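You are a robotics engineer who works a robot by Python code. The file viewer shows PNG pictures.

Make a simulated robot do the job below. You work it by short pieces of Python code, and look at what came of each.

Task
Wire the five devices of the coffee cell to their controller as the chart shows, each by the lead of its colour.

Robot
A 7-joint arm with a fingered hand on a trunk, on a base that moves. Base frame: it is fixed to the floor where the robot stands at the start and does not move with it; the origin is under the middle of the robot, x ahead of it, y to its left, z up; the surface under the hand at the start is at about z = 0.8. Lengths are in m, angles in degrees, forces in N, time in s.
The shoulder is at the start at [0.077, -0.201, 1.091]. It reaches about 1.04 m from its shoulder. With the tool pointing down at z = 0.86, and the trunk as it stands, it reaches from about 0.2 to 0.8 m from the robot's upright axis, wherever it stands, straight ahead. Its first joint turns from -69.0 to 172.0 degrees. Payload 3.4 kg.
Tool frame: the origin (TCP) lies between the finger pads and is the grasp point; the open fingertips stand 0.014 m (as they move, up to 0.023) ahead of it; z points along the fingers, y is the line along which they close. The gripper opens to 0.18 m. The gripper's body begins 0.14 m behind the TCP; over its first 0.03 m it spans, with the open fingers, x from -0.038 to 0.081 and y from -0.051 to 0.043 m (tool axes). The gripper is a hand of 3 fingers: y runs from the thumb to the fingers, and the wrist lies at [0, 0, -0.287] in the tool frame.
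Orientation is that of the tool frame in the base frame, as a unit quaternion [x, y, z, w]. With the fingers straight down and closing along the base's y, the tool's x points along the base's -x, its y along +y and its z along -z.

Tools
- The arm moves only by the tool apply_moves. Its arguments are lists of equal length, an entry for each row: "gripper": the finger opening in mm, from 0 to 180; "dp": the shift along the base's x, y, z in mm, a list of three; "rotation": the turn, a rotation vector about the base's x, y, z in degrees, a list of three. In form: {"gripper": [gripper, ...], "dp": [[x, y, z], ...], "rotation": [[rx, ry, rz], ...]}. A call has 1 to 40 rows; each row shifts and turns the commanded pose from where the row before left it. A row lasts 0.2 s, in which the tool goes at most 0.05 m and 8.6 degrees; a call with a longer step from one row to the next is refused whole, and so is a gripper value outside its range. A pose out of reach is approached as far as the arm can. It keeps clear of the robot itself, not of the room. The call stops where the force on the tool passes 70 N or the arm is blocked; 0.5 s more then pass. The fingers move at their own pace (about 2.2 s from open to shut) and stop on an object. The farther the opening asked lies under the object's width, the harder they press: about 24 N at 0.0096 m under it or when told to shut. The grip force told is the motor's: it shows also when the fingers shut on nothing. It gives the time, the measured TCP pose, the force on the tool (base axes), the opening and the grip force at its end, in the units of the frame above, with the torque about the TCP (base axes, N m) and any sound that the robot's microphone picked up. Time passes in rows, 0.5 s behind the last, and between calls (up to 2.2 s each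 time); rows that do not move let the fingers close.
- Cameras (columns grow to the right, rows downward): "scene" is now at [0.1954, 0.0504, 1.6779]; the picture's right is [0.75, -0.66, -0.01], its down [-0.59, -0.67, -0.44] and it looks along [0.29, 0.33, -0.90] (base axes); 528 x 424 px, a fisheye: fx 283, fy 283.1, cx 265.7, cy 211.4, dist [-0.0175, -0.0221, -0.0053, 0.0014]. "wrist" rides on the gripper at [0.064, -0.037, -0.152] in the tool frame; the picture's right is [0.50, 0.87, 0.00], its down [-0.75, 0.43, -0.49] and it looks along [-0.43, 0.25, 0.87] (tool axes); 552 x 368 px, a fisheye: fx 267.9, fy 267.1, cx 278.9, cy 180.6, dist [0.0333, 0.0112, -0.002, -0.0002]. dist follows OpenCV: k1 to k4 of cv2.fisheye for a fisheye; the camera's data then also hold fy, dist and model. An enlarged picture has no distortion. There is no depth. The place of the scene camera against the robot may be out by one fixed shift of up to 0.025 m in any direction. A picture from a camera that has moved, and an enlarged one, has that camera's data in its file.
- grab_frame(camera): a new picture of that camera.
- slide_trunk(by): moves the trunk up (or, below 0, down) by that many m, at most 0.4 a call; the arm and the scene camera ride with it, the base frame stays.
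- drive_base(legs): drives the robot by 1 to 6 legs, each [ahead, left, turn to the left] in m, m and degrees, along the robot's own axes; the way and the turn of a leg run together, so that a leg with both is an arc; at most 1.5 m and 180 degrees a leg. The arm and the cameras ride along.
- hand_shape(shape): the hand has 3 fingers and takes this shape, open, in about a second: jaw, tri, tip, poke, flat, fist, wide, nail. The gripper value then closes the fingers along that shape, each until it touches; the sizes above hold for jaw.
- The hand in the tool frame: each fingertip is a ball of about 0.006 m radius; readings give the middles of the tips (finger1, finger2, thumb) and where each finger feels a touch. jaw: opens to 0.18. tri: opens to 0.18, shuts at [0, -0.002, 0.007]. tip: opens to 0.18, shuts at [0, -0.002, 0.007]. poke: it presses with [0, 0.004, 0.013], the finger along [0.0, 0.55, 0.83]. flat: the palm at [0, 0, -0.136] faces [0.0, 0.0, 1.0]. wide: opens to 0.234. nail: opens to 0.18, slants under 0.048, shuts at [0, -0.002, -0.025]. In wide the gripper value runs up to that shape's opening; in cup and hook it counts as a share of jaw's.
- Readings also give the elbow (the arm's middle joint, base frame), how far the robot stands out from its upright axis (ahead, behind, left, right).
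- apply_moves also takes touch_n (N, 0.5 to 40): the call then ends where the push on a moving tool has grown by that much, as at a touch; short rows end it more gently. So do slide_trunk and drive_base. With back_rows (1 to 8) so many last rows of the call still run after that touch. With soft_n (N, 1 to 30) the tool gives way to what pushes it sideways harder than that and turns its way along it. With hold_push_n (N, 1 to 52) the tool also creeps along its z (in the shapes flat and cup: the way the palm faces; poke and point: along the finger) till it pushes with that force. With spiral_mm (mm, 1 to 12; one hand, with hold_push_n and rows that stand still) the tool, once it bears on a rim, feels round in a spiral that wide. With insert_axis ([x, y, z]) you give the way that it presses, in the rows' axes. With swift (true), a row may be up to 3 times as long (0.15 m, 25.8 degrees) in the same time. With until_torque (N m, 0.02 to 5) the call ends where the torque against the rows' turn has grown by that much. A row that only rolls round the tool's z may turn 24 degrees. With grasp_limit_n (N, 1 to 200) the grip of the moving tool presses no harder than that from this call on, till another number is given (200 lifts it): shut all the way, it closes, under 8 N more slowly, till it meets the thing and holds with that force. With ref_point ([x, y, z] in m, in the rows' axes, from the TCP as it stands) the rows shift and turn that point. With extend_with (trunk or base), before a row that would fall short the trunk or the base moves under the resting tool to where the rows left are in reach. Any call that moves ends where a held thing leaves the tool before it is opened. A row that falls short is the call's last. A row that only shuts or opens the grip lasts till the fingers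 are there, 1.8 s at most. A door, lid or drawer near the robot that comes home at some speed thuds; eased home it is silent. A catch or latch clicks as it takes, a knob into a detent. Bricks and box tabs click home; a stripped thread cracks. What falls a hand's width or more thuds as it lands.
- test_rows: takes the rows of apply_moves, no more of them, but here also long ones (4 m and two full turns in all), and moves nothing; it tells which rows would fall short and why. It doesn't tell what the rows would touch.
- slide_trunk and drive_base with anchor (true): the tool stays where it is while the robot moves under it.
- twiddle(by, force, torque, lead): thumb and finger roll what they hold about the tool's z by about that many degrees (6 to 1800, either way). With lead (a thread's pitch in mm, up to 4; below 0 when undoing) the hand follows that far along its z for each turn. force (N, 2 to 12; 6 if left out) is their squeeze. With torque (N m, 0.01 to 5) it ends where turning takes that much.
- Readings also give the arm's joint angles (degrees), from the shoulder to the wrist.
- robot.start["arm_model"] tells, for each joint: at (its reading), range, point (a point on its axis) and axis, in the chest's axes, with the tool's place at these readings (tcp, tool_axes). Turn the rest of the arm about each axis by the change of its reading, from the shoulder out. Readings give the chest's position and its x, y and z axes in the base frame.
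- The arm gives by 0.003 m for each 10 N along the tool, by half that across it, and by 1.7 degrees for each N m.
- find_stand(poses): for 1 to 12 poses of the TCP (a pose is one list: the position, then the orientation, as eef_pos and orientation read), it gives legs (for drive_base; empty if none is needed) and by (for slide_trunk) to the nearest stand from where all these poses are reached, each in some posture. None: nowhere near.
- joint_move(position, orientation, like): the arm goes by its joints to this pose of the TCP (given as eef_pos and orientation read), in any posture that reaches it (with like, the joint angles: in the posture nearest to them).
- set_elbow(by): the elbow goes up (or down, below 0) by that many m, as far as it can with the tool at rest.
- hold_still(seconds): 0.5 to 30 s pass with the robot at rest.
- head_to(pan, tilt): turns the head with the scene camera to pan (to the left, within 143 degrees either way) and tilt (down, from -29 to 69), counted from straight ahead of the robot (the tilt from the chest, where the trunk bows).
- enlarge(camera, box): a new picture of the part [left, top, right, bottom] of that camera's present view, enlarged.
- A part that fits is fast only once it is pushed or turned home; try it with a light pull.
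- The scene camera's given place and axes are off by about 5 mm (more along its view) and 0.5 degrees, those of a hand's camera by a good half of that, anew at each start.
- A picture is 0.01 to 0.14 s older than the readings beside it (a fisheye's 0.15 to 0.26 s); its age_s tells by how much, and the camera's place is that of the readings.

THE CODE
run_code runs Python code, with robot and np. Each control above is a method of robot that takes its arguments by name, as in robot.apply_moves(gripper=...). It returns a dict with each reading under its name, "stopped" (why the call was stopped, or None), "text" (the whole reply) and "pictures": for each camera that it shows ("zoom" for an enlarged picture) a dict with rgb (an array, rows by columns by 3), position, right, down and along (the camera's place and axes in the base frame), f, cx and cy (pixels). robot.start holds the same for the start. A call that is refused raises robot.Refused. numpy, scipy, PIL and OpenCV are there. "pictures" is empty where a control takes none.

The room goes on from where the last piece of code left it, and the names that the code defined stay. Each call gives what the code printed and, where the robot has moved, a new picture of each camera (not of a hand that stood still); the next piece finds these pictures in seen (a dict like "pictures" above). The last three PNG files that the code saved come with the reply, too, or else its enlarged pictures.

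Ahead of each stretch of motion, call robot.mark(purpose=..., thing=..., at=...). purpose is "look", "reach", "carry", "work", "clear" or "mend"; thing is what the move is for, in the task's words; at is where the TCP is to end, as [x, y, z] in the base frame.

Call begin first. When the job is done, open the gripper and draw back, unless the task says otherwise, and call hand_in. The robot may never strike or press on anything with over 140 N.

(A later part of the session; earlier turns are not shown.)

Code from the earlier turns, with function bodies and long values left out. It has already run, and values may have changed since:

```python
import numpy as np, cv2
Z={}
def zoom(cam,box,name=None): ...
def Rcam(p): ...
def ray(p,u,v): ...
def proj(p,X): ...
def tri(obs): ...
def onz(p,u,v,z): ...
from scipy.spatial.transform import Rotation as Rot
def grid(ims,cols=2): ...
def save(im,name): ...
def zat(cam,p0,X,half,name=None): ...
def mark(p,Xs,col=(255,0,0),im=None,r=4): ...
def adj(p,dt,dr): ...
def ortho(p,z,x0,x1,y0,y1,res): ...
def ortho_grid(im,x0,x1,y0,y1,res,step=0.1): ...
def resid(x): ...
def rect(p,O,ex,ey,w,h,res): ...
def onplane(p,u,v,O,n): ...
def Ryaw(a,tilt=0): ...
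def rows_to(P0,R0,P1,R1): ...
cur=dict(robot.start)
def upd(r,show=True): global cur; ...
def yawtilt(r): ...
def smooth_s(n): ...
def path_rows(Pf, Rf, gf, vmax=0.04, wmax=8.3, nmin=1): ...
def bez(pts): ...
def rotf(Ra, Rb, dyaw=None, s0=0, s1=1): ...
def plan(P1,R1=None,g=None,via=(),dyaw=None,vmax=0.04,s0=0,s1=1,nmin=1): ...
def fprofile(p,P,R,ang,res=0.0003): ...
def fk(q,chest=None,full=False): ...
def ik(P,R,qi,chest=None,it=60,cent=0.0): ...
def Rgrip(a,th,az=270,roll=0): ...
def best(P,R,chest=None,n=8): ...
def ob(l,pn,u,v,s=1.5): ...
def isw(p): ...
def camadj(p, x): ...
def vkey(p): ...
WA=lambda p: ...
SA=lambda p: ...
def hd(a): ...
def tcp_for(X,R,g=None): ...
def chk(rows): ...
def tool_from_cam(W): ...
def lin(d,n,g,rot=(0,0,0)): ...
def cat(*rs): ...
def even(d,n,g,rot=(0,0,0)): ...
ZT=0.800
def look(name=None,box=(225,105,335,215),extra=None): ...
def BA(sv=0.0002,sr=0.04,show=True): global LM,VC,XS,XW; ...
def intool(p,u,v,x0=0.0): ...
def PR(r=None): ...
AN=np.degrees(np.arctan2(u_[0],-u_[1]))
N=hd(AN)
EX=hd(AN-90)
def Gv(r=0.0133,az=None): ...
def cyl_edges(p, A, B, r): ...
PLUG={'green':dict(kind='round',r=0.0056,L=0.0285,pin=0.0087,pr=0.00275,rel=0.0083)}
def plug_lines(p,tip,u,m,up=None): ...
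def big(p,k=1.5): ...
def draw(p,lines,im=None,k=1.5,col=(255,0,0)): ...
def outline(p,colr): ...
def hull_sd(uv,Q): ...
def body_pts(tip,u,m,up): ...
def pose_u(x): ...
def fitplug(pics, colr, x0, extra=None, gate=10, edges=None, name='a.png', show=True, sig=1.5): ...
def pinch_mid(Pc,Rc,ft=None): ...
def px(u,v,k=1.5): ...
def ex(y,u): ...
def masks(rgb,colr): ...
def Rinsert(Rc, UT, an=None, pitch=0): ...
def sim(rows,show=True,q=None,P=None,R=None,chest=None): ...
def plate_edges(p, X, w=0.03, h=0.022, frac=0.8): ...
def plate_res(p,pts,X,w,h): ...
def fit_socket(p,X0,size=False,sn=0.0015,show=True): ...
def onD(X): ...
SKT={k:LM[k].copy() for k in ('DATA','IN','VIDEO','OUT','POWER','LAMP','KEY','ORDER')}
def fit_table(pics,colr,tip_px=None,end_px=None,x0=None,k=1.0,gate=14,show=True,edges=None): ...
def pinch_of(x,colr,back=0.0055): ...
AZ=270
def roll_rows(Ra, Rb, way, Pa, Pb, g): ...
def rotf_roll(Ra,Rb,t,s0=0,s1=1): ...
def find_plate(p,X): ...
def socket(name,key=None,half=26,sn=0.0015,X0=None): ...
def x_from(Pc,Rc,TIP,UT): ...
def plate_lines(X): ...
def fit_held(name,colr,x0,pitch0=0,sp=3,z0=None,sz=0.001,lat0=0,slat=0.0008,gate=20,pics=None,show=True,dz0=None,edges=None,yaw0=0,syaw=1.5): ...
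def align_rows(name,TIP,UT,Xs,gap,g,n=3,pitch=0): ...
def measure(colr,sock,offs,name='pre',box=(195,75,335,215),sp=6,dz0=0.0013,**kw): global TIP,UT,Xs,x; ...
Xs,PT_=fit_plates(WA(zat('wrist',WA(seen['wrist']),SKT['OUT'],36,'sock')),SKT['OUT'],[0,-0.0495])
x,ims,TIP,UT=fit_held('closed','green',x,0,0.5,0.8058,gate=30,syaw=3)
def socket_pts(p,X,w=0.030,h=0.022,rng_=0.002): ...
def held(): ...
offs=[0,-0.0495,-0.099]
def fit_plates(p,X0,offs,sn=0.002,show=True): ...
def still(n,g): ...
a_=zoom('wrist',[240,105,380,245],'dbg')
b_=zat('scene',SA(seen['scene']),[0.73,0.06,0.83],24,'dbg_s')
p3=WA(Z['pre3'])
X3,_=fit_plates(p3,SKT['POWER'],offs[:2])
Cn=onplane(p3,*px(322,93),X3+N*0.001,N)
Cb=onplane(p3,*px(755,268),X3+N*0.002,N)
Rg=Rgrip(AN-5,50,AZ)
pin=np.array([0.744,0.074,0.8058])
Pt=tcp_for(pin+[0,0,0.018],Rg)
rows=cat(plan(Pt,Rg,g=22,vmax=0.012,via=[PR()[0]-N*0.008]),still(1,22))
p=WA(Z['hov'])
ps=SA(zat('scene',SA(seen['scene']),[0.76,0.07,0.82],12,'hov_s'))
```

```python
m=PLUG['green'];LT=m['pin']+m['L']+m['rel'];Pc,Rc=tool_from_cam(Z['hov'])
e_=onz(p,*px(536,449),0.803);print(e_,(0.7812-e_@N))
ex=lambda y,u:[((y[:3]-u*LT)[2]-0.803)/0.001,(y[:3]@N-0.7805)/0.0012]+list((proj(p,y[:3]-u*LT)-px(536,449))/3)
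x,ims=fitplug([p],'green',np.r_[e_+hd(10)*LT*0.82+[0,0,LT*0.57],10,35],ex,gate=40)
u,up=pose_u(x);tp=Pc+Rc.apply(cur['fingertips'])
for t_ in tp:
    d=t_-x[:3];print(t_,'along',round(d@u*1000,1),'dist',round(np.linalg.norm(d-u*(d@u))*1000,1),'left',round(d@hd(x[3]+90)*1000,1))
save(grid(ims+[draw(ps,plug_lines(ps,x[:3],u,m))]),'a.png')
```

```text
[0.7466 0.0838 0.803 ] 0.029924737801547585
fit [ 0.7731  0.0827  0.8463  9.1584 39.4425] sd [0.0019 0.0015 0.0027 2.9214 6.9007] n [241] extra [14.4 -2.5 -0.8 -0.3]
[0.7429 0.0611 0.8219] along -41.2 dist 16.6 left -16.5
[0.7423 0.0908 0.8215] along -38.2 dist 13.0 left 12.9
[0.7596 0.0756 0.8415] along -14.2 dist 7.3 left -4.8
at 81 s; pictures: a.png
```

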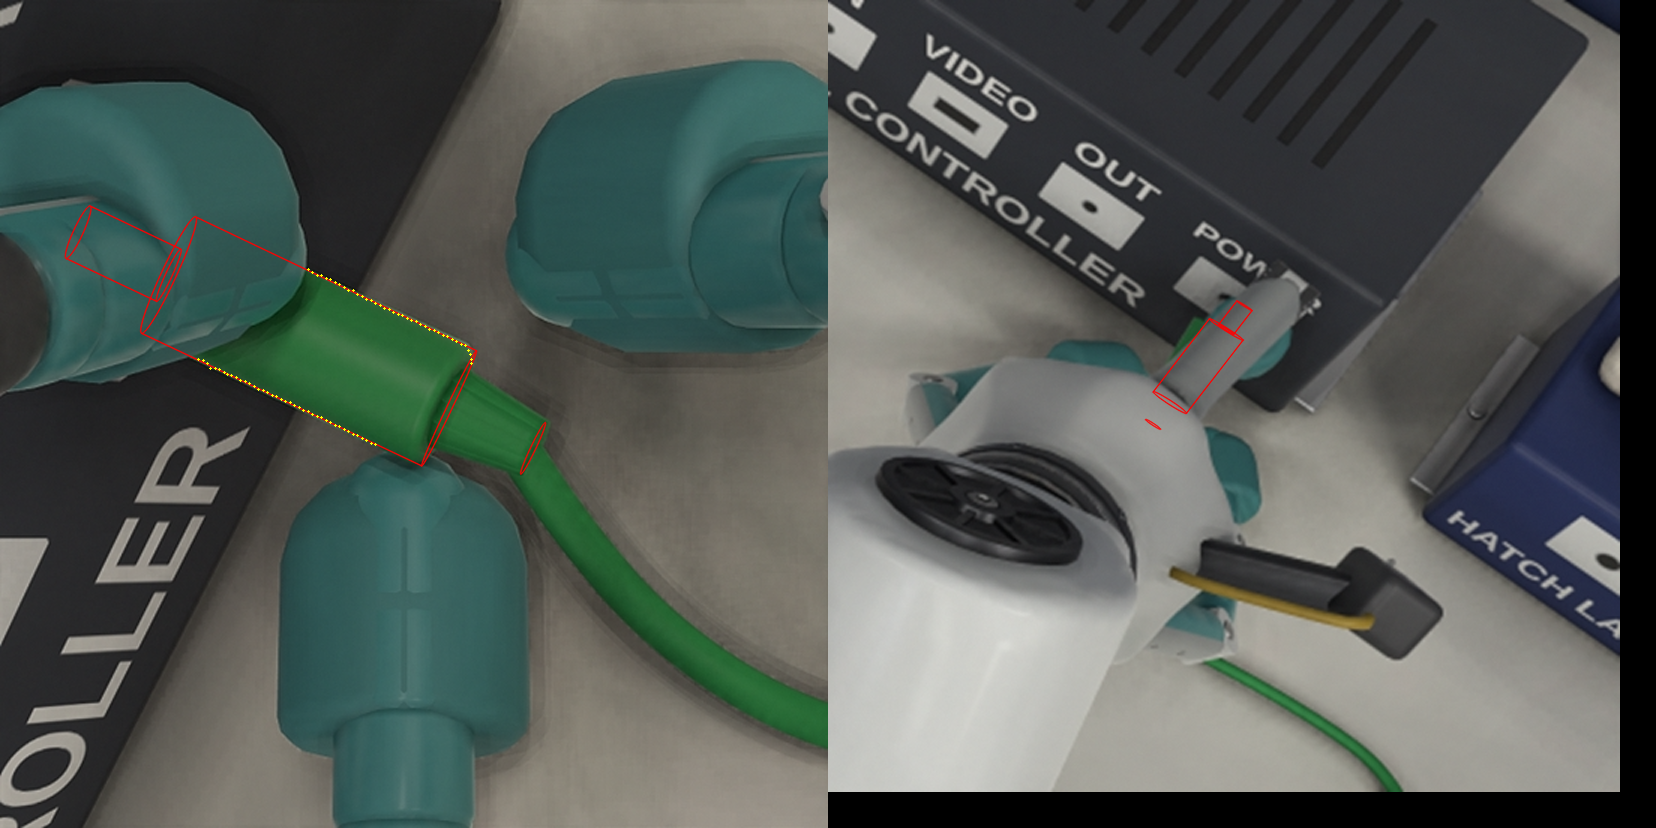

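```python
Xo,_=fit_plates(WA(zoom('wrist',[160,170,260,270],'sock')),SKT['OUT'],[0,-0.0495]);Xp=Xo+EX*0.0495;print('power',Xp)
Xo_s,_=fit_plates(ps,SKT['OUT'],[0,-0.0495],sn=0.004)
ps2=adj(ps,Xo-Xo_s,np.zeros(3))
ex=lambda y,u:[(y[:3]-Xp)@N/0.002]+list((proj(p,y[:3]-u*LT)-px(536,449))/3)
x,ims=fitplug([p,ps2],'green',np.r_[Xp-[0,0,0.003],10,35],ex,gate=40)
u,up=pose_u(x);d=x[:3]-Xp;print('tip rel hole',d@N,d@EX,d[2],'tail',x[:3]-u*LT)
for t_ in tp:
    d=t_-x[:3];print(t_,'along',round(d@u*1000,1),'dist',round(np.linalg.norm(d-u*(d@u))*1000,1),'left',round(d@hd(x[3]+90)*1000,1))
save(grid([ims[0],draw(ps2,plate_lines(Xp),ims[1],col=(0,120,255))]),'a.png')
```

```text
socket [0.7709 0.1344 0.8409] n 0.7805 spacing 0.9993 rot [-0.02 -0.06 -0.36] pts [[15, 15, 15, 15], [15, 15, 15, 15]] med mm 0.013
power [0.7759 0.0852 0.8409]
socket [0.7603 0.1355 0.8533] n 0.77 spacing 0.9906 rot [ 0.06 -1.44 -0.24] pts [[15, 15, 15, 15], [15, 15, 15, 15]] med mm 0.023
fit [ 0.7766  0.0859  0.8396 15.2989 21.8737] sd [0.0004 0.0004 0.0014 1.1343 4.3927] n [240, 35] extra [ 0.4 -1.9 -1. ]
tip rel hole 0.00079013294718952 -0.0006011764197650449 -0.0013064078520164113 tail [0.7358 0.0747 0.8226]
[0.7429 0.0611 0.8219] along -42.8 dist 15.1 left -15.0
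[0.7423 0.0908 0.8215] along -36.2 dist 14.7 left 13.8
[0.7596 0.0756 0.8415] along -17.0 dist 10.4 left -5.4
at 81 s; pictures: a.png
```

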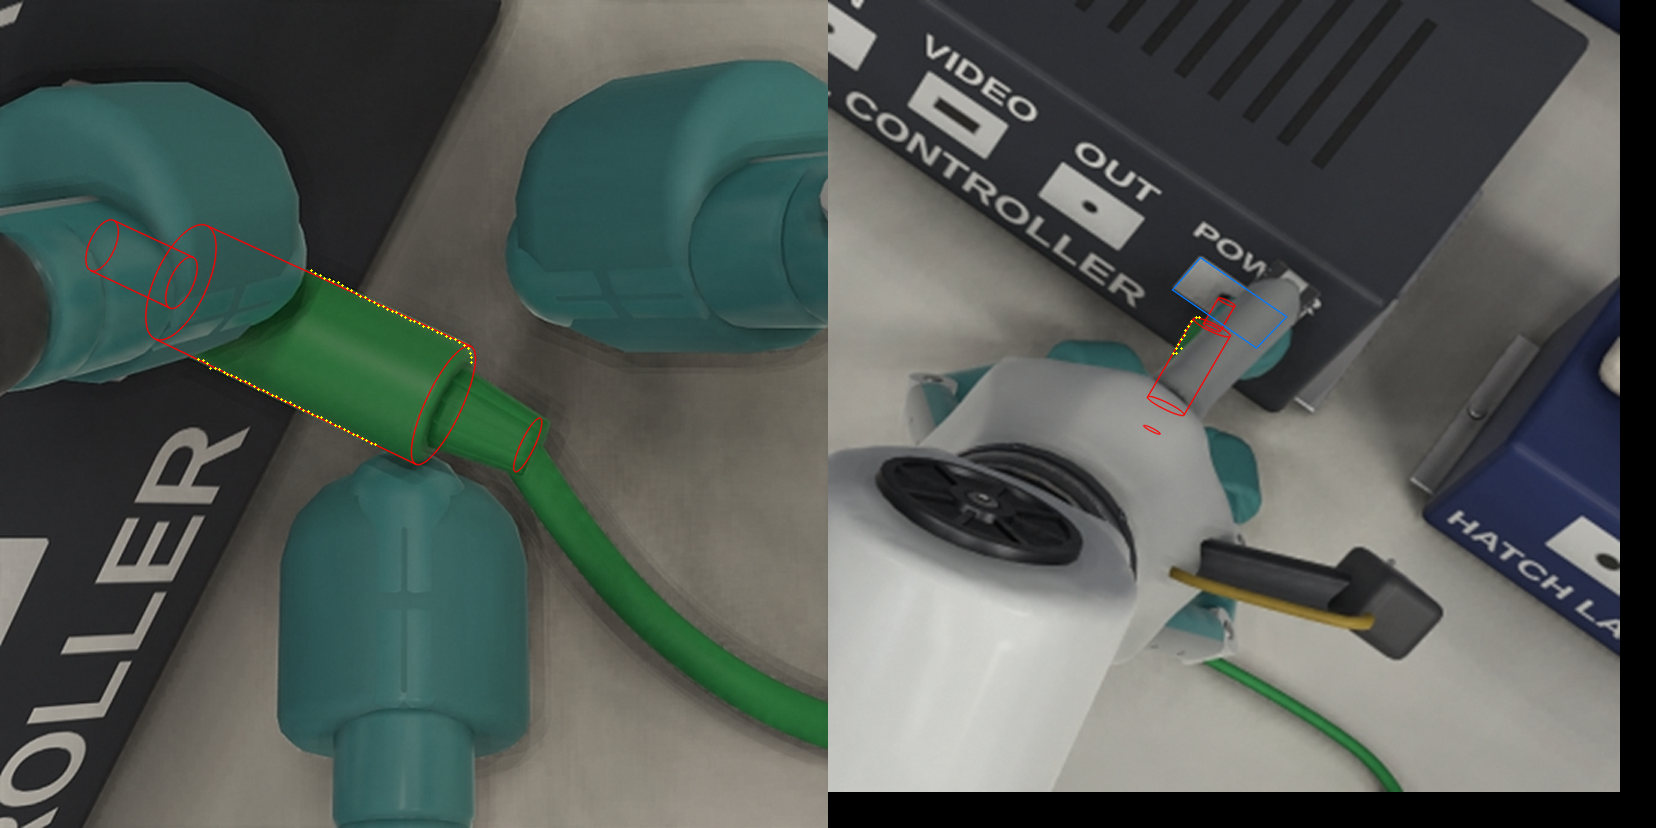

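```python
u,up=pose_u(np.r_[x[:3],14,25]);tip=Xp+N*0.0008+[0,0,-0.001]
Rg=Rgrip(12,70,AZ);Gl=np.array([0,0.0088,0.0073])
F=tip-u*0.033-up*0.003;Pt=F-Rg.apply(Gl)
Pa,Ra=PR();print(Pa+Ra.apply(Gl),F)
rows=plan(Pt,Rg,g=22,vmax=0.01,nmin=5)
# least gap between fingertips and the plug along the way
P_,R_=Pa.copy(),Ra
for d_,r_ in zip(rows['dp'],rows['rotation']):
    P_=P_+np.array(d_)/1000;R_=Rot.from_rotvec(np.radians(r_))*R_;dd=P_+R_.apply(cur['fingertips'])-tip
    print(np.round(np.linalg.norm(dd-np.outer(dd@u,u),axis=1)*1000,1),np.round(dd@u*1000,1))
Q=sim(rows);print('lowest joint',min(fk(q,full=True)[2][3:,2].min() for q in Q))
robot.mark(purpose='mend',thing='green lead plug, grip it where it hangs in POWER',at=list(Pt))
if chk(rows):
    r=upd(robot.apply_moves(**cat(rows,still(1,22))))
    look('hov2',box=(225,105,335,215))
```

```text
[0.7424 0.0755 0.8215] [0.7489 0.0783 0.8232]
[15.2 14.2 11.1] [-41.6 -36.2 -16. ]
[15.2 14.6 12. ] [-39.5 -35.3 -15.3]
[15.  15.1 13.6] [-36.4 -33.8 -14.6]
[14.7 15.4 14.8] [-34.2 -32.9 -14.2]
[14.6 15.6 15.5] [-33.1 -32.4 -14.1]
err 0.0 max step [ 3.  2.  2.  1. 12.  1.  2.] 
 min [  95.   16. -118.  108.   -2.  -75.  -71.] 
 max [ 104.   23. -114.  109.   31.  -72.  -68.] 
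 end [  95.   23. -118.  108.   -2.  -72.  -68.]
lowest joint 0.9133705102678411
5 rows: every row is in reach
{'clock': 82.2, 'stopped': None, 'eef_pos': [0.7452, 0.0771, 0.8327], 'ft_force': [-1.0, 0.3, 0.6], 'moment': [-0.02, 0.0, 0.05], 'opening': 0.0237, 'grasp_force': 0.0, 'fingertips': [[0.0144, 0.0083, 0.0073], [-0.0153, 0.0087, 0.0074], [-0.0005, -0.0159, 0.0069]], 'joint angles': [100.1, 20.7, -123.5, 109.1, -0.4, -71.8, -62.4]} yaw/tilt [102.15  -0.24 -69.8 ]
  > joints allow a turn about the tool's z of: [340.0, -130.0]
at 82 s; pictures: scene, wrist, a.png
```

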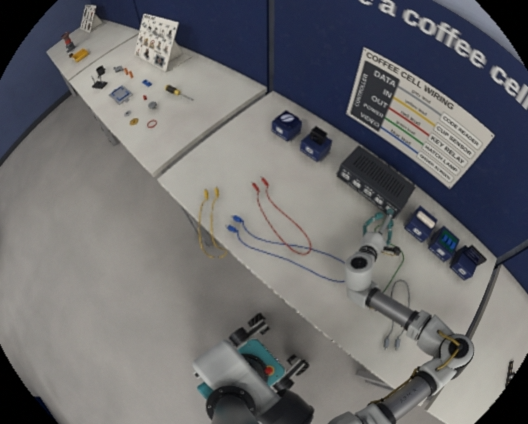

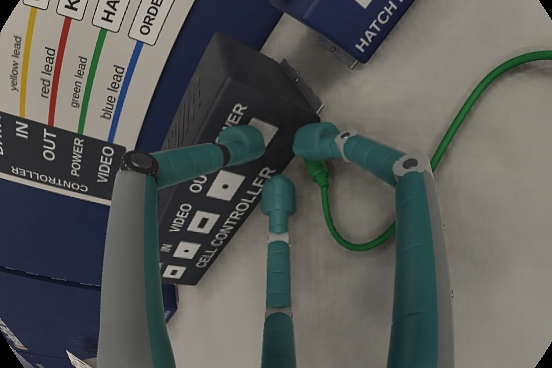

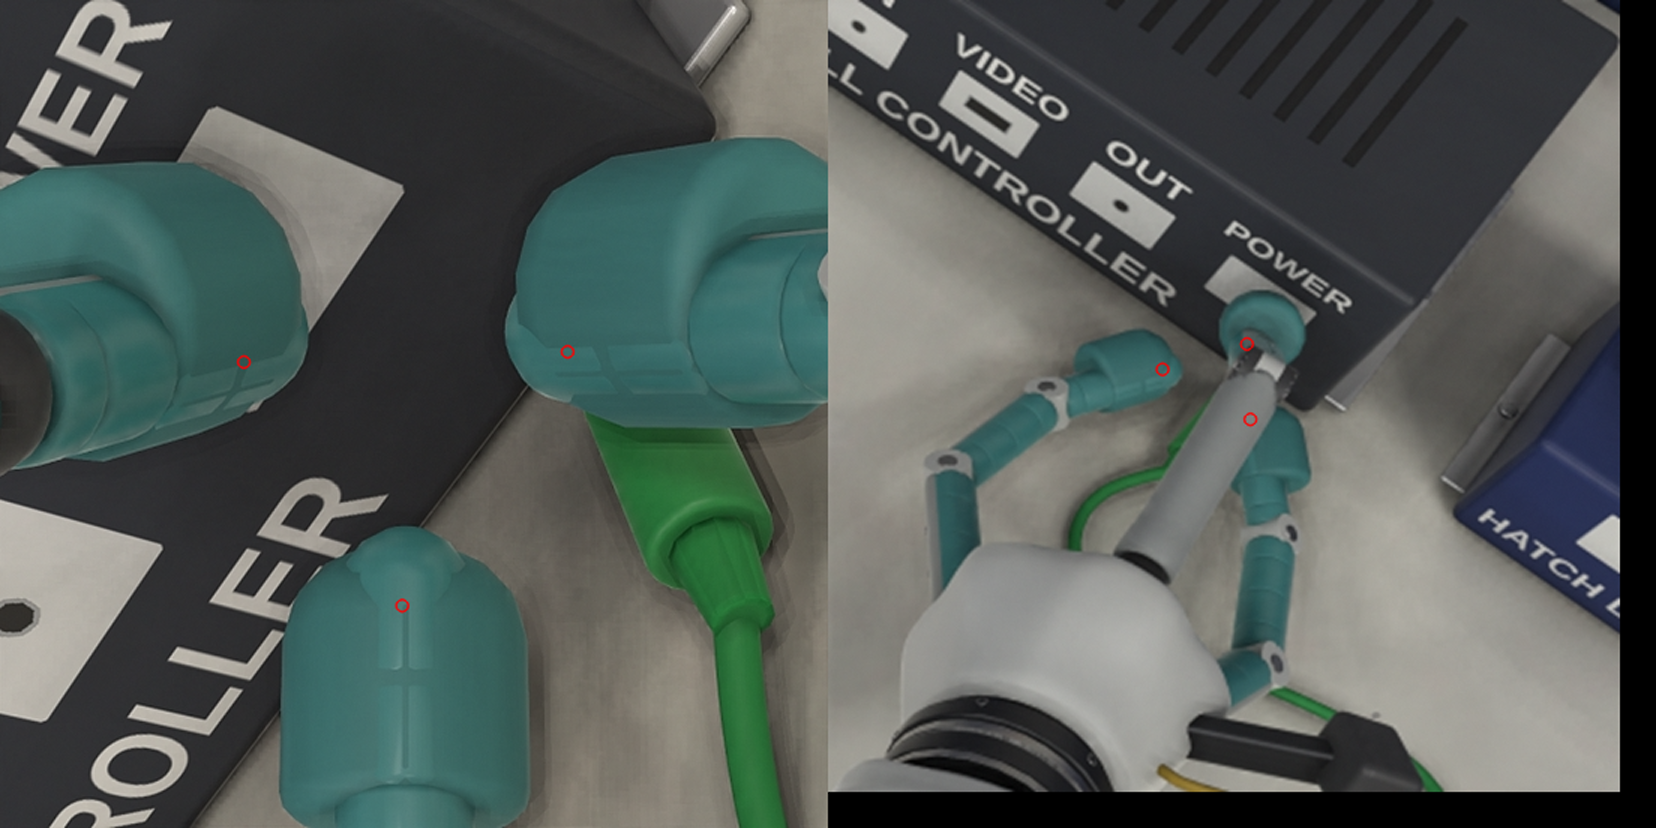

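```python
def go(rows,show=True,**kw):
    r=upd(robot.apply_moves(**rows,**kw),show)
    return r
def short():
    t=[l for l in cur['text'].split('\n') if l.startswith(('touch:','sound','mean force','heard'))]
    print(' t',cur['clock'],'P',cur['eef_pos'],'F',cur['ft_force'],'open',cur['opening'],'grip',cur['grasp_force'],'tips',(np.array(cur['fingertips'])*1000).round(1).tolist(),t,cur['stopped'] or '')
x,ims=fit_table([WA(Z['hov2'])],'green',(600,330),(742,612),k=1.5,gate=60)
save(ims[0],'b.png')
print('tip to face',(0.7812-x[:3]@N)*1000)
pin=pinch_of(x,'green',0.006);Rg=Rgrip(x[3],50,AZ);Pt=tcp_for(pin+[0,0,0.014],Rg)
robot.mark(purpose='mend',thing='green lead plug, grip again after it fell',at=list(tcp_for(pin,Rg)))
rows=cat(plan(Pt,Rg,g=20,vmax=0.012),still(1,20))
if chk(rows):
    go(rows,False,grasp_limit_n=2.2);short()
    Z['hov']=zoom('wrist',[240,105,350,215]);x,ims=fit_table([WA(Z['hov'])],'green',x0=x,gate=30);save(ims[0],'a.png')
```

```text
fit [ 0.7748  0.0713  0.806   3.3377 -0.0119] sd [0.0005 0.0005 0.0004 0.7472 0.1009] n [146] extra [ 0.8 -0.1]
tip to face 3.1562936424147647
5 rows: every row is in reach
 t 83.4 P [0.7432, 0.0686, 0.8308] F [0.2, 0.7, -0.2] open 0.0192 grip 0.0 tips [[13.9, 7.7, 6.7], [-13.6, 8.1, 7.8], [0.7, -15.8, 6.6]] [] 
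fit [ 0.7754  0.0693  0.8057  2.632  -0.0023] sd [0.0002 0.0002 0.0003 0.3587 0.1   ] n [267] extra [-0.3 -0. ]
at 83 s; pictures: scene, wrist, b.png, a.png
```

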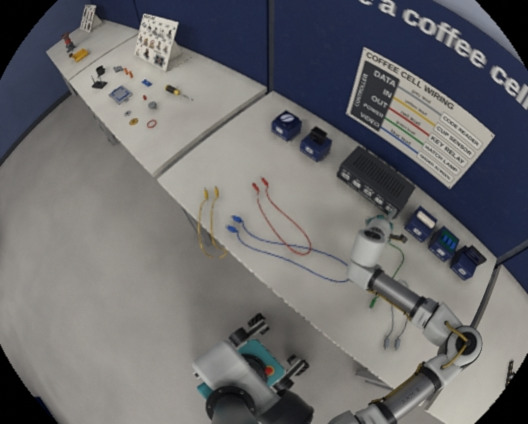

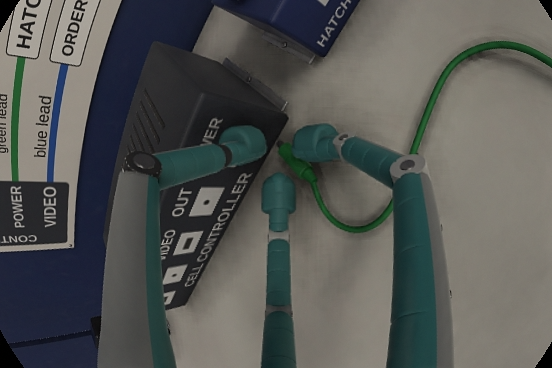

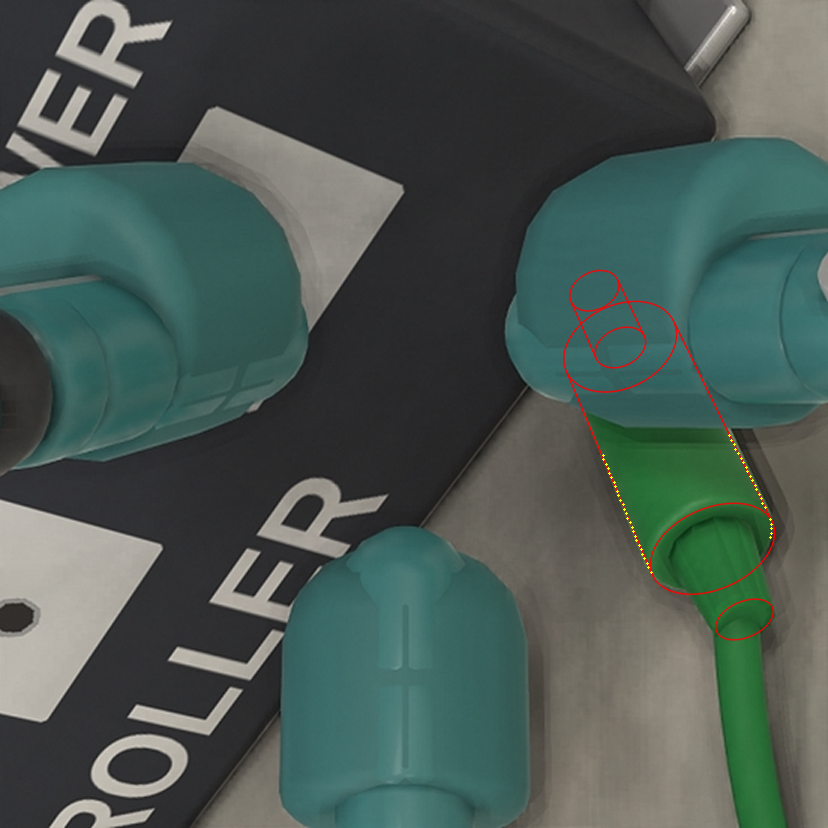

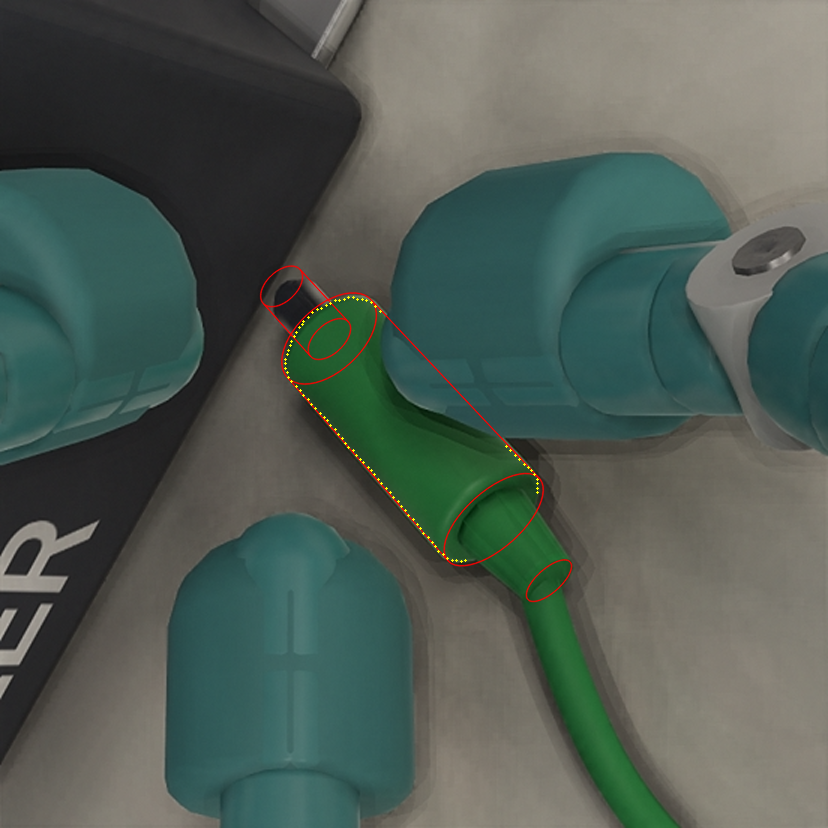

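```python
def pinch_down(colr,x,back=0.006,th=50,name='hov',g0=20,g1=16,g2=10,lim=2.2,extra=0.0026):
    global TIP,UT
    Pc,Rc=tool_from_cam(Z[name]);pin=pinch_of(x,colr,back);Rg=Rgrip(x[3],th,270)
    d=tcp_for(pin,Rg)-Pc;rv=np.degrees((Rg*Rc.inv()).as_rotvec());n=max(1,int(np.ceil(np.linalg.norm(rv)/6)))
    dz=(0.8175+0.004)-Pc[2]
    rows=cat(even([d[0],d[1],min(dz,0)*0.4],n,g0,rv),even([0,0,min(dz,0)*0.6],1,g0),even([0,0,-0.01],5,g0))
    go(rows,False,touch_n=2.5);short()
    go(dict(gripper=[g1,g1,g2,g2],dp=[[0,0,-extra*500],[0,0,-extra*500],[0,0,0],[0,0,0]],rotation=[[0,0,0]]*4),False,grasp_limit_n=lim);short()
    Z['closed']=zoom('wrist',[225,105,335,215]);m=PLUG[colr]
    x,ims,TIP,UT=fit_held('closed',colr,x,0,0.5,ZT+(m['r'] if m['kind']=='round' else m['h']/2),gate=30,syaw=3);save(ims[0],'a.png')
    return x
x=pinch_down('green',x)
SKT['POWER']=np.array([0.7762,0.0848,0.8417])
CR=SKT['POWER']+EX*0.0335+N*0.0003+[0,0,0.0395]
def box_dist(X):
    d=np.atleast_2d(X)-CR;q=np.stack([-(d@N),d@EX,d[:,2]],1);return np.linalg.norm(np.maximum(q,0),axis=1)+np.minimum(q.max(1),0)
def clearance(rows,pts,Pa,Ra):
    P_,R_=Pa.copy(),Ra;o=[]
    for d_,r_ in zip(rows['dp'],rows['rotation']):
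        P_=P_+np.array(d_)/1000;R_=Rot.from_rotvec(np.radians(r_))*R_;o.append(box_dist(P_+R_.apply(pts)))
    return np.round(np.array(o)*1000,1)
Pa,Ra=tool_from_cam(Z['closed']);HC=AN+45;Ri,h=Rinsert(Ra,UT,HC)
GP=np.array([0,0.0048,0.007]);Pt=CR-hd(HC)*0.002+[0,0,0.0058+0.008]-Ri.apply(GP)
rows=plan(Pt,Ri,g=10,via=[Pa-N*0.012+[0,0,0.05],np.r_[(Pa-N*0.005)[:2],Pt[2]+0.018]],vmax=0.025,s1=0.8)
print(clearance(rows,np.r_[[TIP,TIP-UT*0.009],cur['fingertips']],Pa,Ra));chk(rows)
```

```text
t 85.4 P [0.741, 0.0673, 0.8172] F [0.4, 1.6, 1.9] open 0.0186 grip 0.0 tips [[13.9, 7.7, 6.7], [-14.3, 7.1, 7.2], [0.7, -15.8, 6.6]] ['touch: [[0.0123, 0.0111, 0.0147], [-0.0118, 0.0109, 0.0144], -]'] stopped in row 7: the force on the tool changed by as much as was asked; the commanded pose now lies on the row's line, as far along as the tool got
 t 91.2 P [0.7411, 0.068, 0.8145] F [-0.2, 0.4, 0.8] open 0.0151 grip 2.2 tips [[10.8, 4.6, 5.5], [-10.6, 5.2, 6.2], [0.1, -11.9, 6.4]] ['mean force: [-0.19, 0.34, 0.99]', 'touch: [[0.0068, 0.0059, 0.0096], [-0.0073, 0.0056, 0.008], -]'] 
fit [ 0.7761  0.0683  0.8078  2.2665 -0.1123] sd [0.0006 0.0004 0.0008 0.5013 0.4992] n [123] extra [-0.4 -0.2  0.1  2. ]
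 TIP [  0.5509 -15.0829  32.2711] U [ 0.006  -0.6428  0.766 ] pinch behind tip 33.1 above axis 1.7 lat -0.4
[[ 3.1 12.1 36.5 35.9 24.9]
 [ 5.  14.  37.6 38.5 26.8]
 [ 7.1 16.  38.3 41.4 28.8]
 [ 8.5 17.1 37.3 43.3 29.6]
 [ 8.1 16.3 33.9 42.8 28.7]
 [ 7.2 14.  28.8 40.  30.6]
 [13.  15.3 24.8 36.4 32.6]
 [16.3 16.3 20.9 30.3 31.9]
 [14.8 14.8 18.3 21.5 29. ]
 [12.8 12.8 17.9 16.9 27. ]]
10 rows: every row is in reach
at 91 s; pictures: scene, wrist, a.png
```

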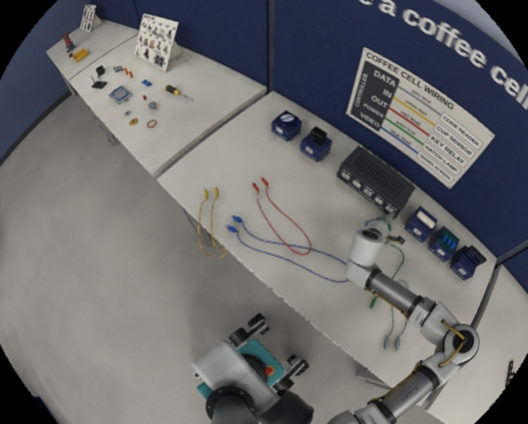

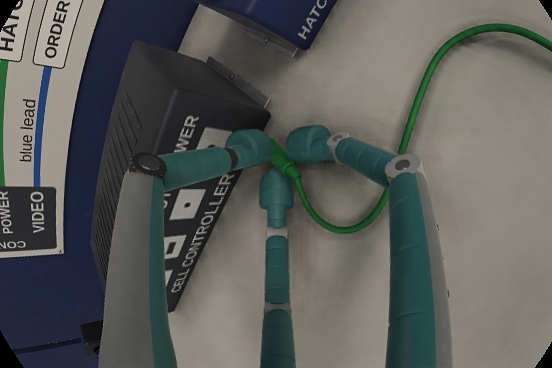

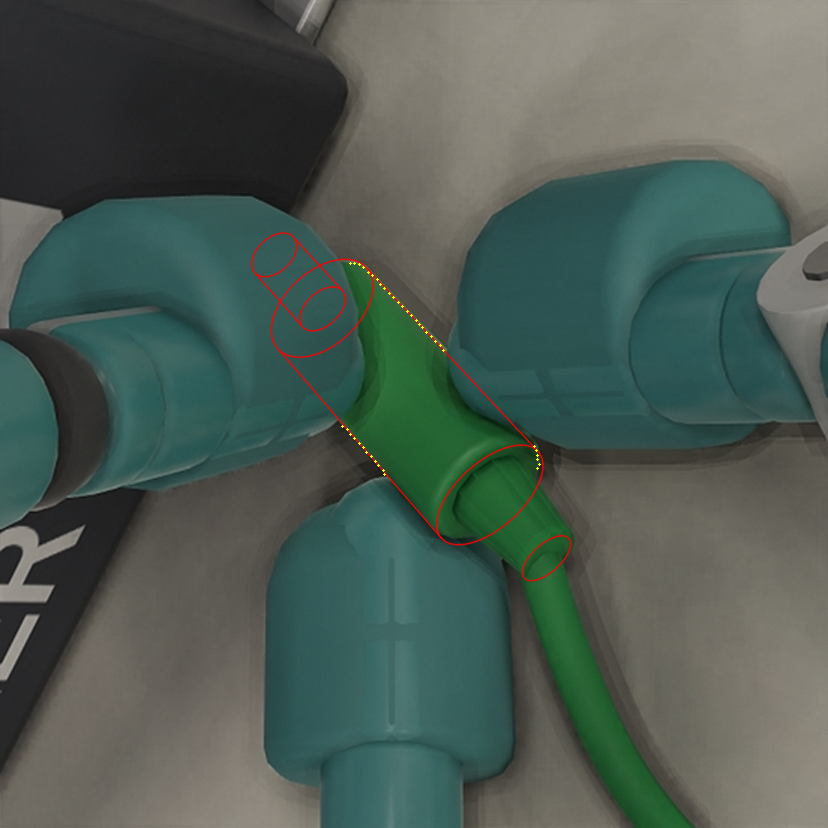

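```python
import re
def carry(rows,show=False,**kw):
    # run rows; go on after a false 'left the tool' stop while two fingers still feel the plug
    while True:
        r=go(rows,show,**kw);s=r['stopped'] or ''
        if 'left the tool' in s and held():
            k=int(re.search(r'row (\d+)',s).group(1));print('false stop in row',k);return 'false'
        return 'ok' if not s else s
def carry_to(Pt,Ri,g,via_f,vmax=0.025,dyaw=None,s1=0.8,**kw):
    for _ in range(3):
        Pa,Ra=PRm()
        rows=cat(path_rows(bez([Pa,*via_f(Pa),Pt]),rotf(Ra,Ri,dyaw,0,s1),lambda s:g,vmax),still(1,g))
        s=carry(rows,**kw);short()
        if s!='false': return s
def PRm():
    Pc,Rc=PR();return (Pc+np.array(cur['eef_pos']))/2,Rc
robot.mark(purpose='carry',thing='green lead plug, rest it on the controller corner for a firm grip',at=list(Pt))
s=carry_to(Pt,Ri,10,lambda Pa:[Pa-N*0.012+[0,0,0.05],np.r_[(Pa-N*0.005)[:2],Pt[2]+0.018]])
Z['cor']=zoom('wrist',[195,75,365,245]);p=WA(Z['cor']);Pc,Rc=tool_from_cam(Z['cor']);print(Pc,Pt)
x0=x_from(Pc,Rc,TIP,UT);x,ims,TIP,UT=fit_held('cor','green',x0,x0[4],6,dz0=0.0007,gate=20)
def box_lines(C_): return [np.array([C_,C_-EX*0.08]),np.array([C_,C_+N*0.08]),np.array([C_,C_-[0,0,0.08]])]
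save(draw(p,box_lines(CR)+plate_lines(SKT['POWER']),ims[0],col=(0,160,255)),'a.png')
```

```text
t 94.0 P [0.7784, 0.0476, 0.902] F [0.5, -1.0, -0.9] open 0.0151 grip 2.1 tips [[11.4, 5.3, 7.6], [-10.6, 5.2, 6.2], [0.1, -11.9, 6.4]] ['touch: [[0.0061, 0.0058, 0.0065], [-0.0058, 0.0051, 0.0077], -]'] 
[0.7781 0.0477 0.9019] [0.7771 0.0482 0.9032]
fit [ 0.8008  0.0729  0.8926 49.3003 -0.8074] sd [0.0003 0.0008 0.0011 1.2039 1.8898] n [71] extra [-1.  -0.1  1.1 -0.3]
 TIP [  1.6797 -14.6961  31.942 ] U [ 0.0279 -0.632   0.7745] pinch behind tip 32.0 above axis 0.4 lat -0.8
at 94 s; pictures: scene, wrist, a.png
```

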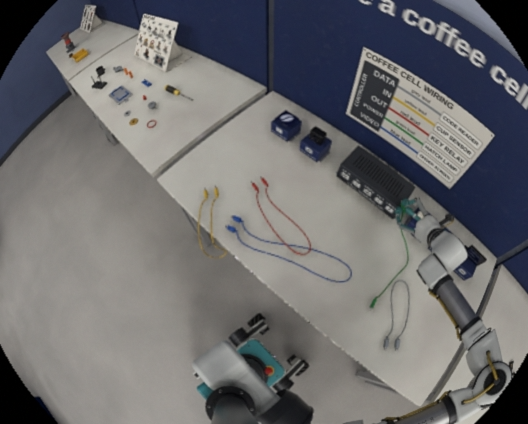

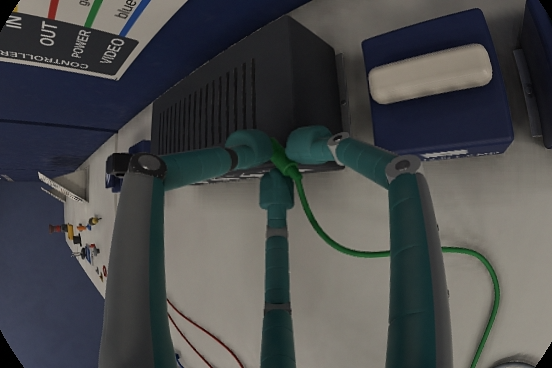

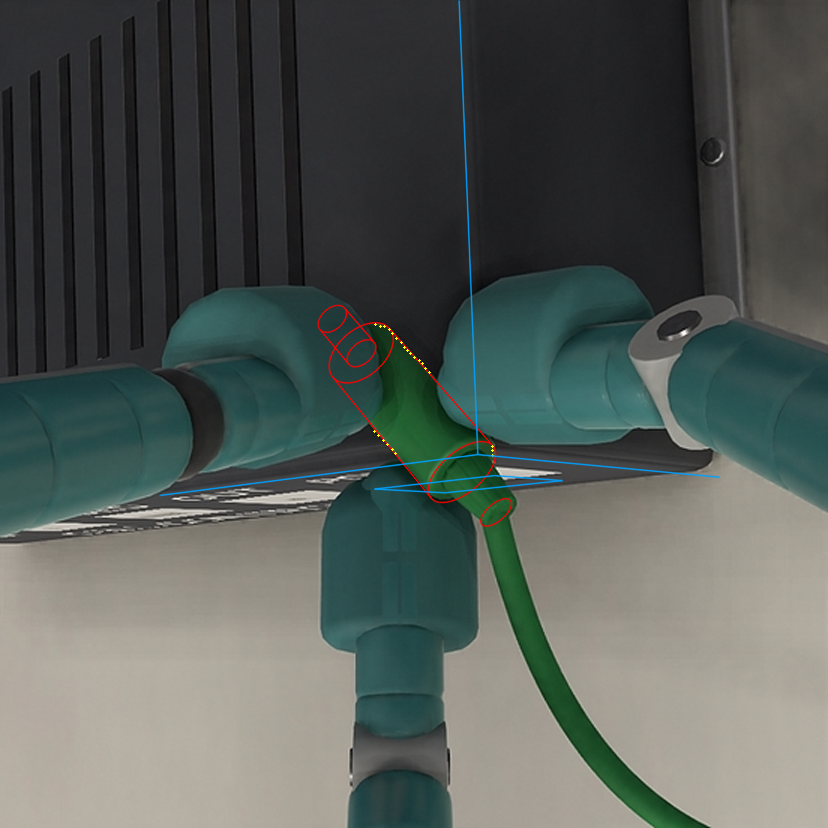

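```python
C2=CR+N*0.0018+EX*0.0007+[0,0,-0.0006]
def sink_rows(name,C2,HC,th=62,rad=0.0058,g=10,s_end=-0.0025,deep=0.0005):
    Pc,Rc=tool_from_cam(Z[name]);u=hd(HC)
    R1,_=Rinsert(Rc,UT,HC);ax=TIP+UT*((GP-TIP)@UT)      # point on the plug's axis at the pinch, tool frame
    P1=C2+u*0.0005+[0,0,rad+0.0005]-R1.apply(ax)
    R2=Rgrip(HC,th,270);cen=np.array([ax[0]*0.5,0,0.007]);back=0.0057*np.cos(np.radians(th))
    P2=C2+u*(s_end+back)+[0,0,rad-deep]-R2.apply(cen)
    print('step1',(P1-Pc)*1000,'step2',(P2-P1)*1000)
    return cat(even(P1-Pc,2,g,np.degrees((R1*Rc.inv()).as_rotvec())),even(P2-P1,4,g,np.degrees((R2*R1.inv()).as_rotvec())),still(1,g))
robot.mark(purpose='work',thing='green lead plug, slide two fingers under it on the controller corner',at=list(C2+[0,0,0.009]))
go(sink_rows('cor',C2,HC),False);short()
look('cor2',box=(215,95,345,225))
```

```text
step1 [ 1.8595  2.3079 -6.1943] step2 [-2.332  -3.4106 -6.5204]
 t 96.0 P [0.7768, 0.0472, 0.8901] F [0.2, -0.1, 1.5] open 0.0126 grip 2.1 tips [[11.4, 5.3, 7.6], [-11.4, 5.5, 6.5], [-0.7, -11.9, 6.3]] ['touch: [[0.0047, 0.0049, 0.0057], [-0.0056, 0.003, 0.006], [-0.0008, -0.0068, 0.0095]]']
at 96 s; pictures: scene, wrist, a.png
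```

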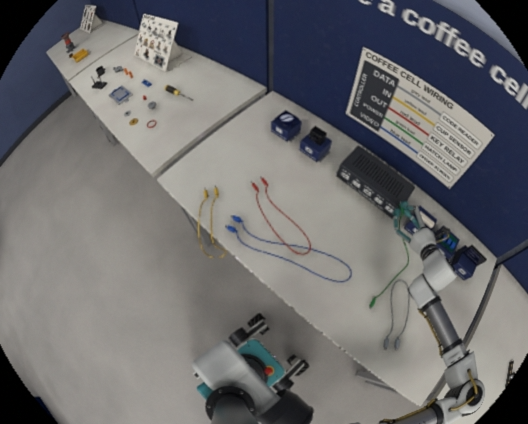

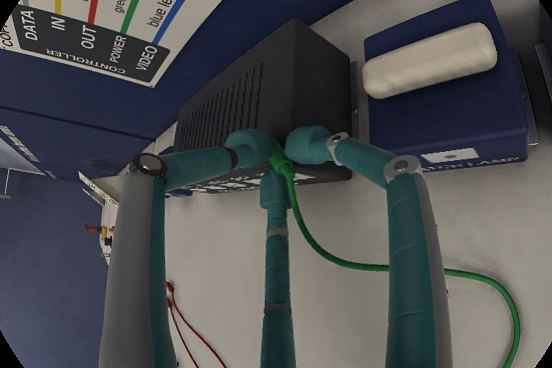

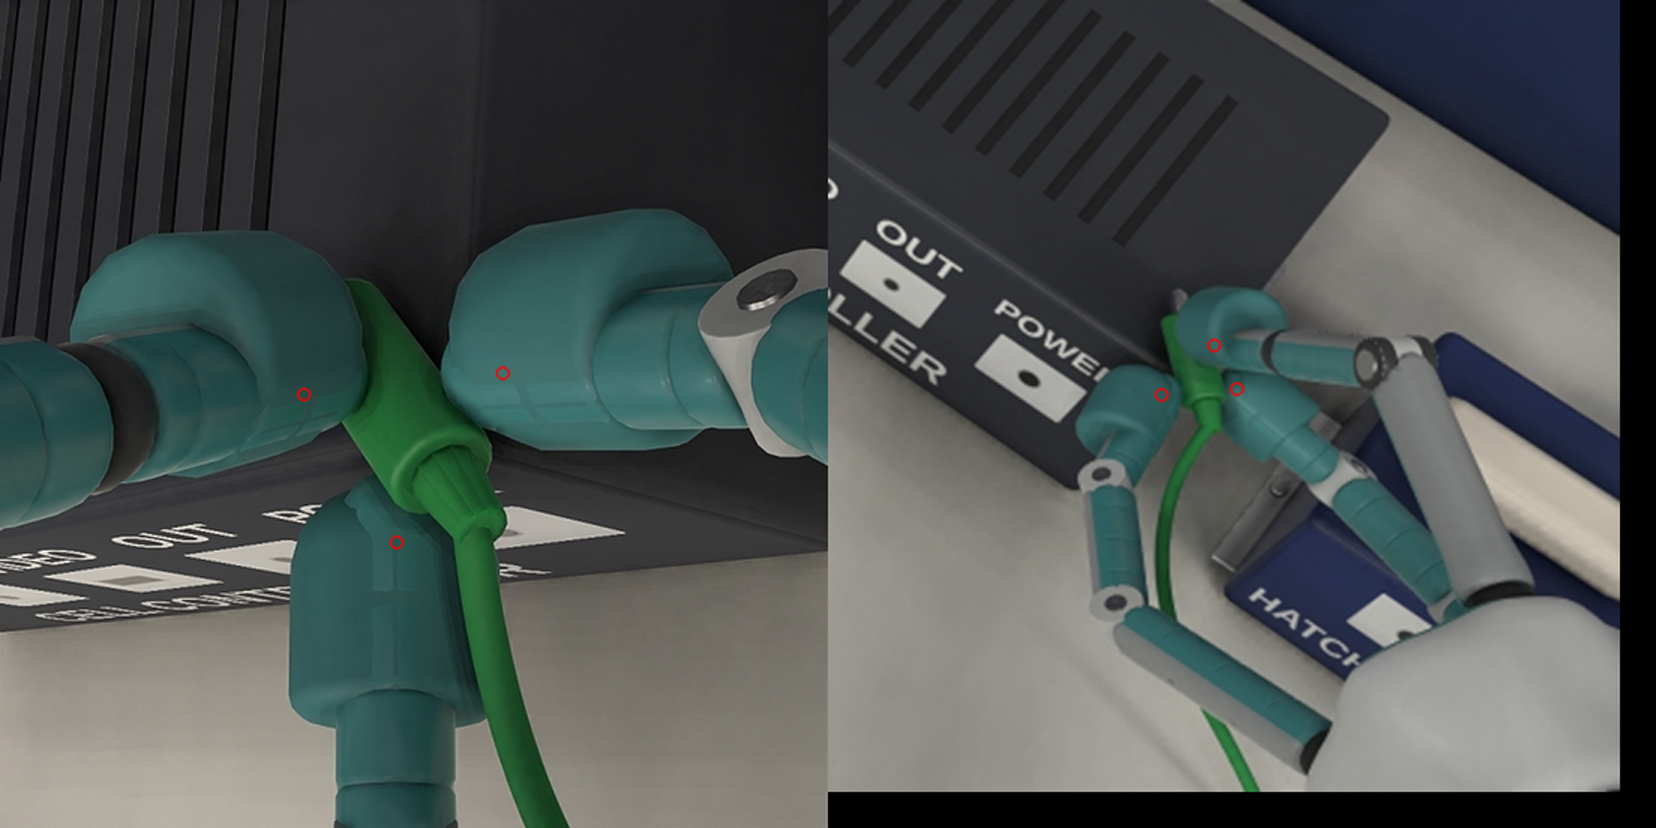

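```python
def fit_tri(name,colr,x0,sp=6,gate=20,show=True,syaw=2,slat=0.001,pics=None,edges=None,ht=None):
    # plug in the three-finger grip: under the thumb, midway between the fingers
    p=WA(Z[name]);Pc,Rc=tool_from_cam(Z[name]);ft=np.array(cur['fingertips']);pl=Rc.apply([1,0,0])
    Th=Pc+Rc.apply(ft[2]);M=Pc+Rc.apply((ft[0]+ft[1])/2*[0.5,1,1]);m=PLUG[colr]
    ht=ht or ((m['r'] if m['kind']=='round' else m['h']/2)+0.0048)
    def ex(y,u):
        d=M-y[:3];d=d-u*(d@u);e=Th-y[:3];e=e-u*(e@u)
        return [(d@pl+0.0005)/slat,(y[4]-x0[4])/sp,(np.degrees(u@pl)-0.7)/syaw,(e[2]-ht)/0.0015]+([y[5]/4] if len(y)>5 else [])
    x,ims=fitplug([p]+(pics or []),colr,x0,ex,gate=gate,show=show,edges=edges)
    u,up=pose_u(x);d=M-x[:3];ut=Rc.inv().apply(u)
    if show: print(' TIP',Rc.inv().apply(x[:3]-Pc)*1000,'rel lean',round(np.degrees(np.arctan2(ut[2],-ut[1])),1),'fingers behind tip',round(-(d@u)*1000,1),'above axis',round((d-u*(d@u))[2]*1000,1))
    return x,ims,Rc.inv().apply(x[:3]-Pc),ut
Pc,Rc=tool_from_cam(Z['cor2']);x0=np.r_[C2+hd(HC)*0.030+[0,0,0.006],HC,0]
x,ims0,TIP,UT=fit_tri('cor2','green',x0,gate=40)
go(still(2,6),False,grasp_limit_n=8);short()
s=carry(cat(even(np.array([0,0,0.006])-hd(HC)*0.003,2,6),still(1,6)));short()
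Z['cor3']=zoom('wrist',[215,95,345,225]);Pc,Rc=tool_from_cam(Z['cor3'])
x,ims,TIP,UT=fit_tri('cor3','green',x_from(Pc,Rc,TIP,UT),gate=40,sp=12)
save(grid(ims0+ims),'a.png')
```

```text
fit [ 0.7995  0.07    0.8888 50.547  -1.3988] sd [0.0006 0.0012 0.0009 1.265  1.5404] n [96] extra [-2.3 -0.2 -0.2 -1.4]
 TIP [  2.9928 -14.0438  29.4218] rel lean 63.3 fingers behind tip 28.7 above axis -7.3
 t 97.1 P [0.7768, 0.0474, 0.89] F [-1.2, 0.6, 0.9] open 0.0132 grip 5.7 tips [[9.9, 4.5, 6.1], [-9.7, 3.4, 6.8], [-0.4, -10.3, 5.8]] ['mean force: [-0.55, 0.17, 0.4]', 'touch: [[0.0061, 0.0031, 0.0057], [-0.0065, 0.0028, 0.0064], [-0.0001, -0.0071, 0.008]]'] 
 t 97.9 P [0.7753, 0.0435, 0.8953] F [0.2, -0.6, -0.8] open 0.0142 grip 5.9 tips [[9.9, 4.5, 6.1], [-9.7, 3.4, 6.8], [0.6, -9.5, 6.0]] ['touch: [[0.0058, 0.0029, 0.006], [-0.0061, 0.0031, 0.0057], [0.0004, -0.0055, 0.0071]]'] 
fit [ 0.7997  0.0708  0.8906 48.6009 -3.338 ] sd [0.0006 0.0013 0.0009 1.1683 1.2624] n [86] extra [-0.7 -0.2  0.8 -0.9]
 TIP [  2.5394 -12.154   34.0352] rel lean 65.3 fingers behind tip 31.9 above axis -3.1
at 98 s; pictures: scene, wrist, a.png
```

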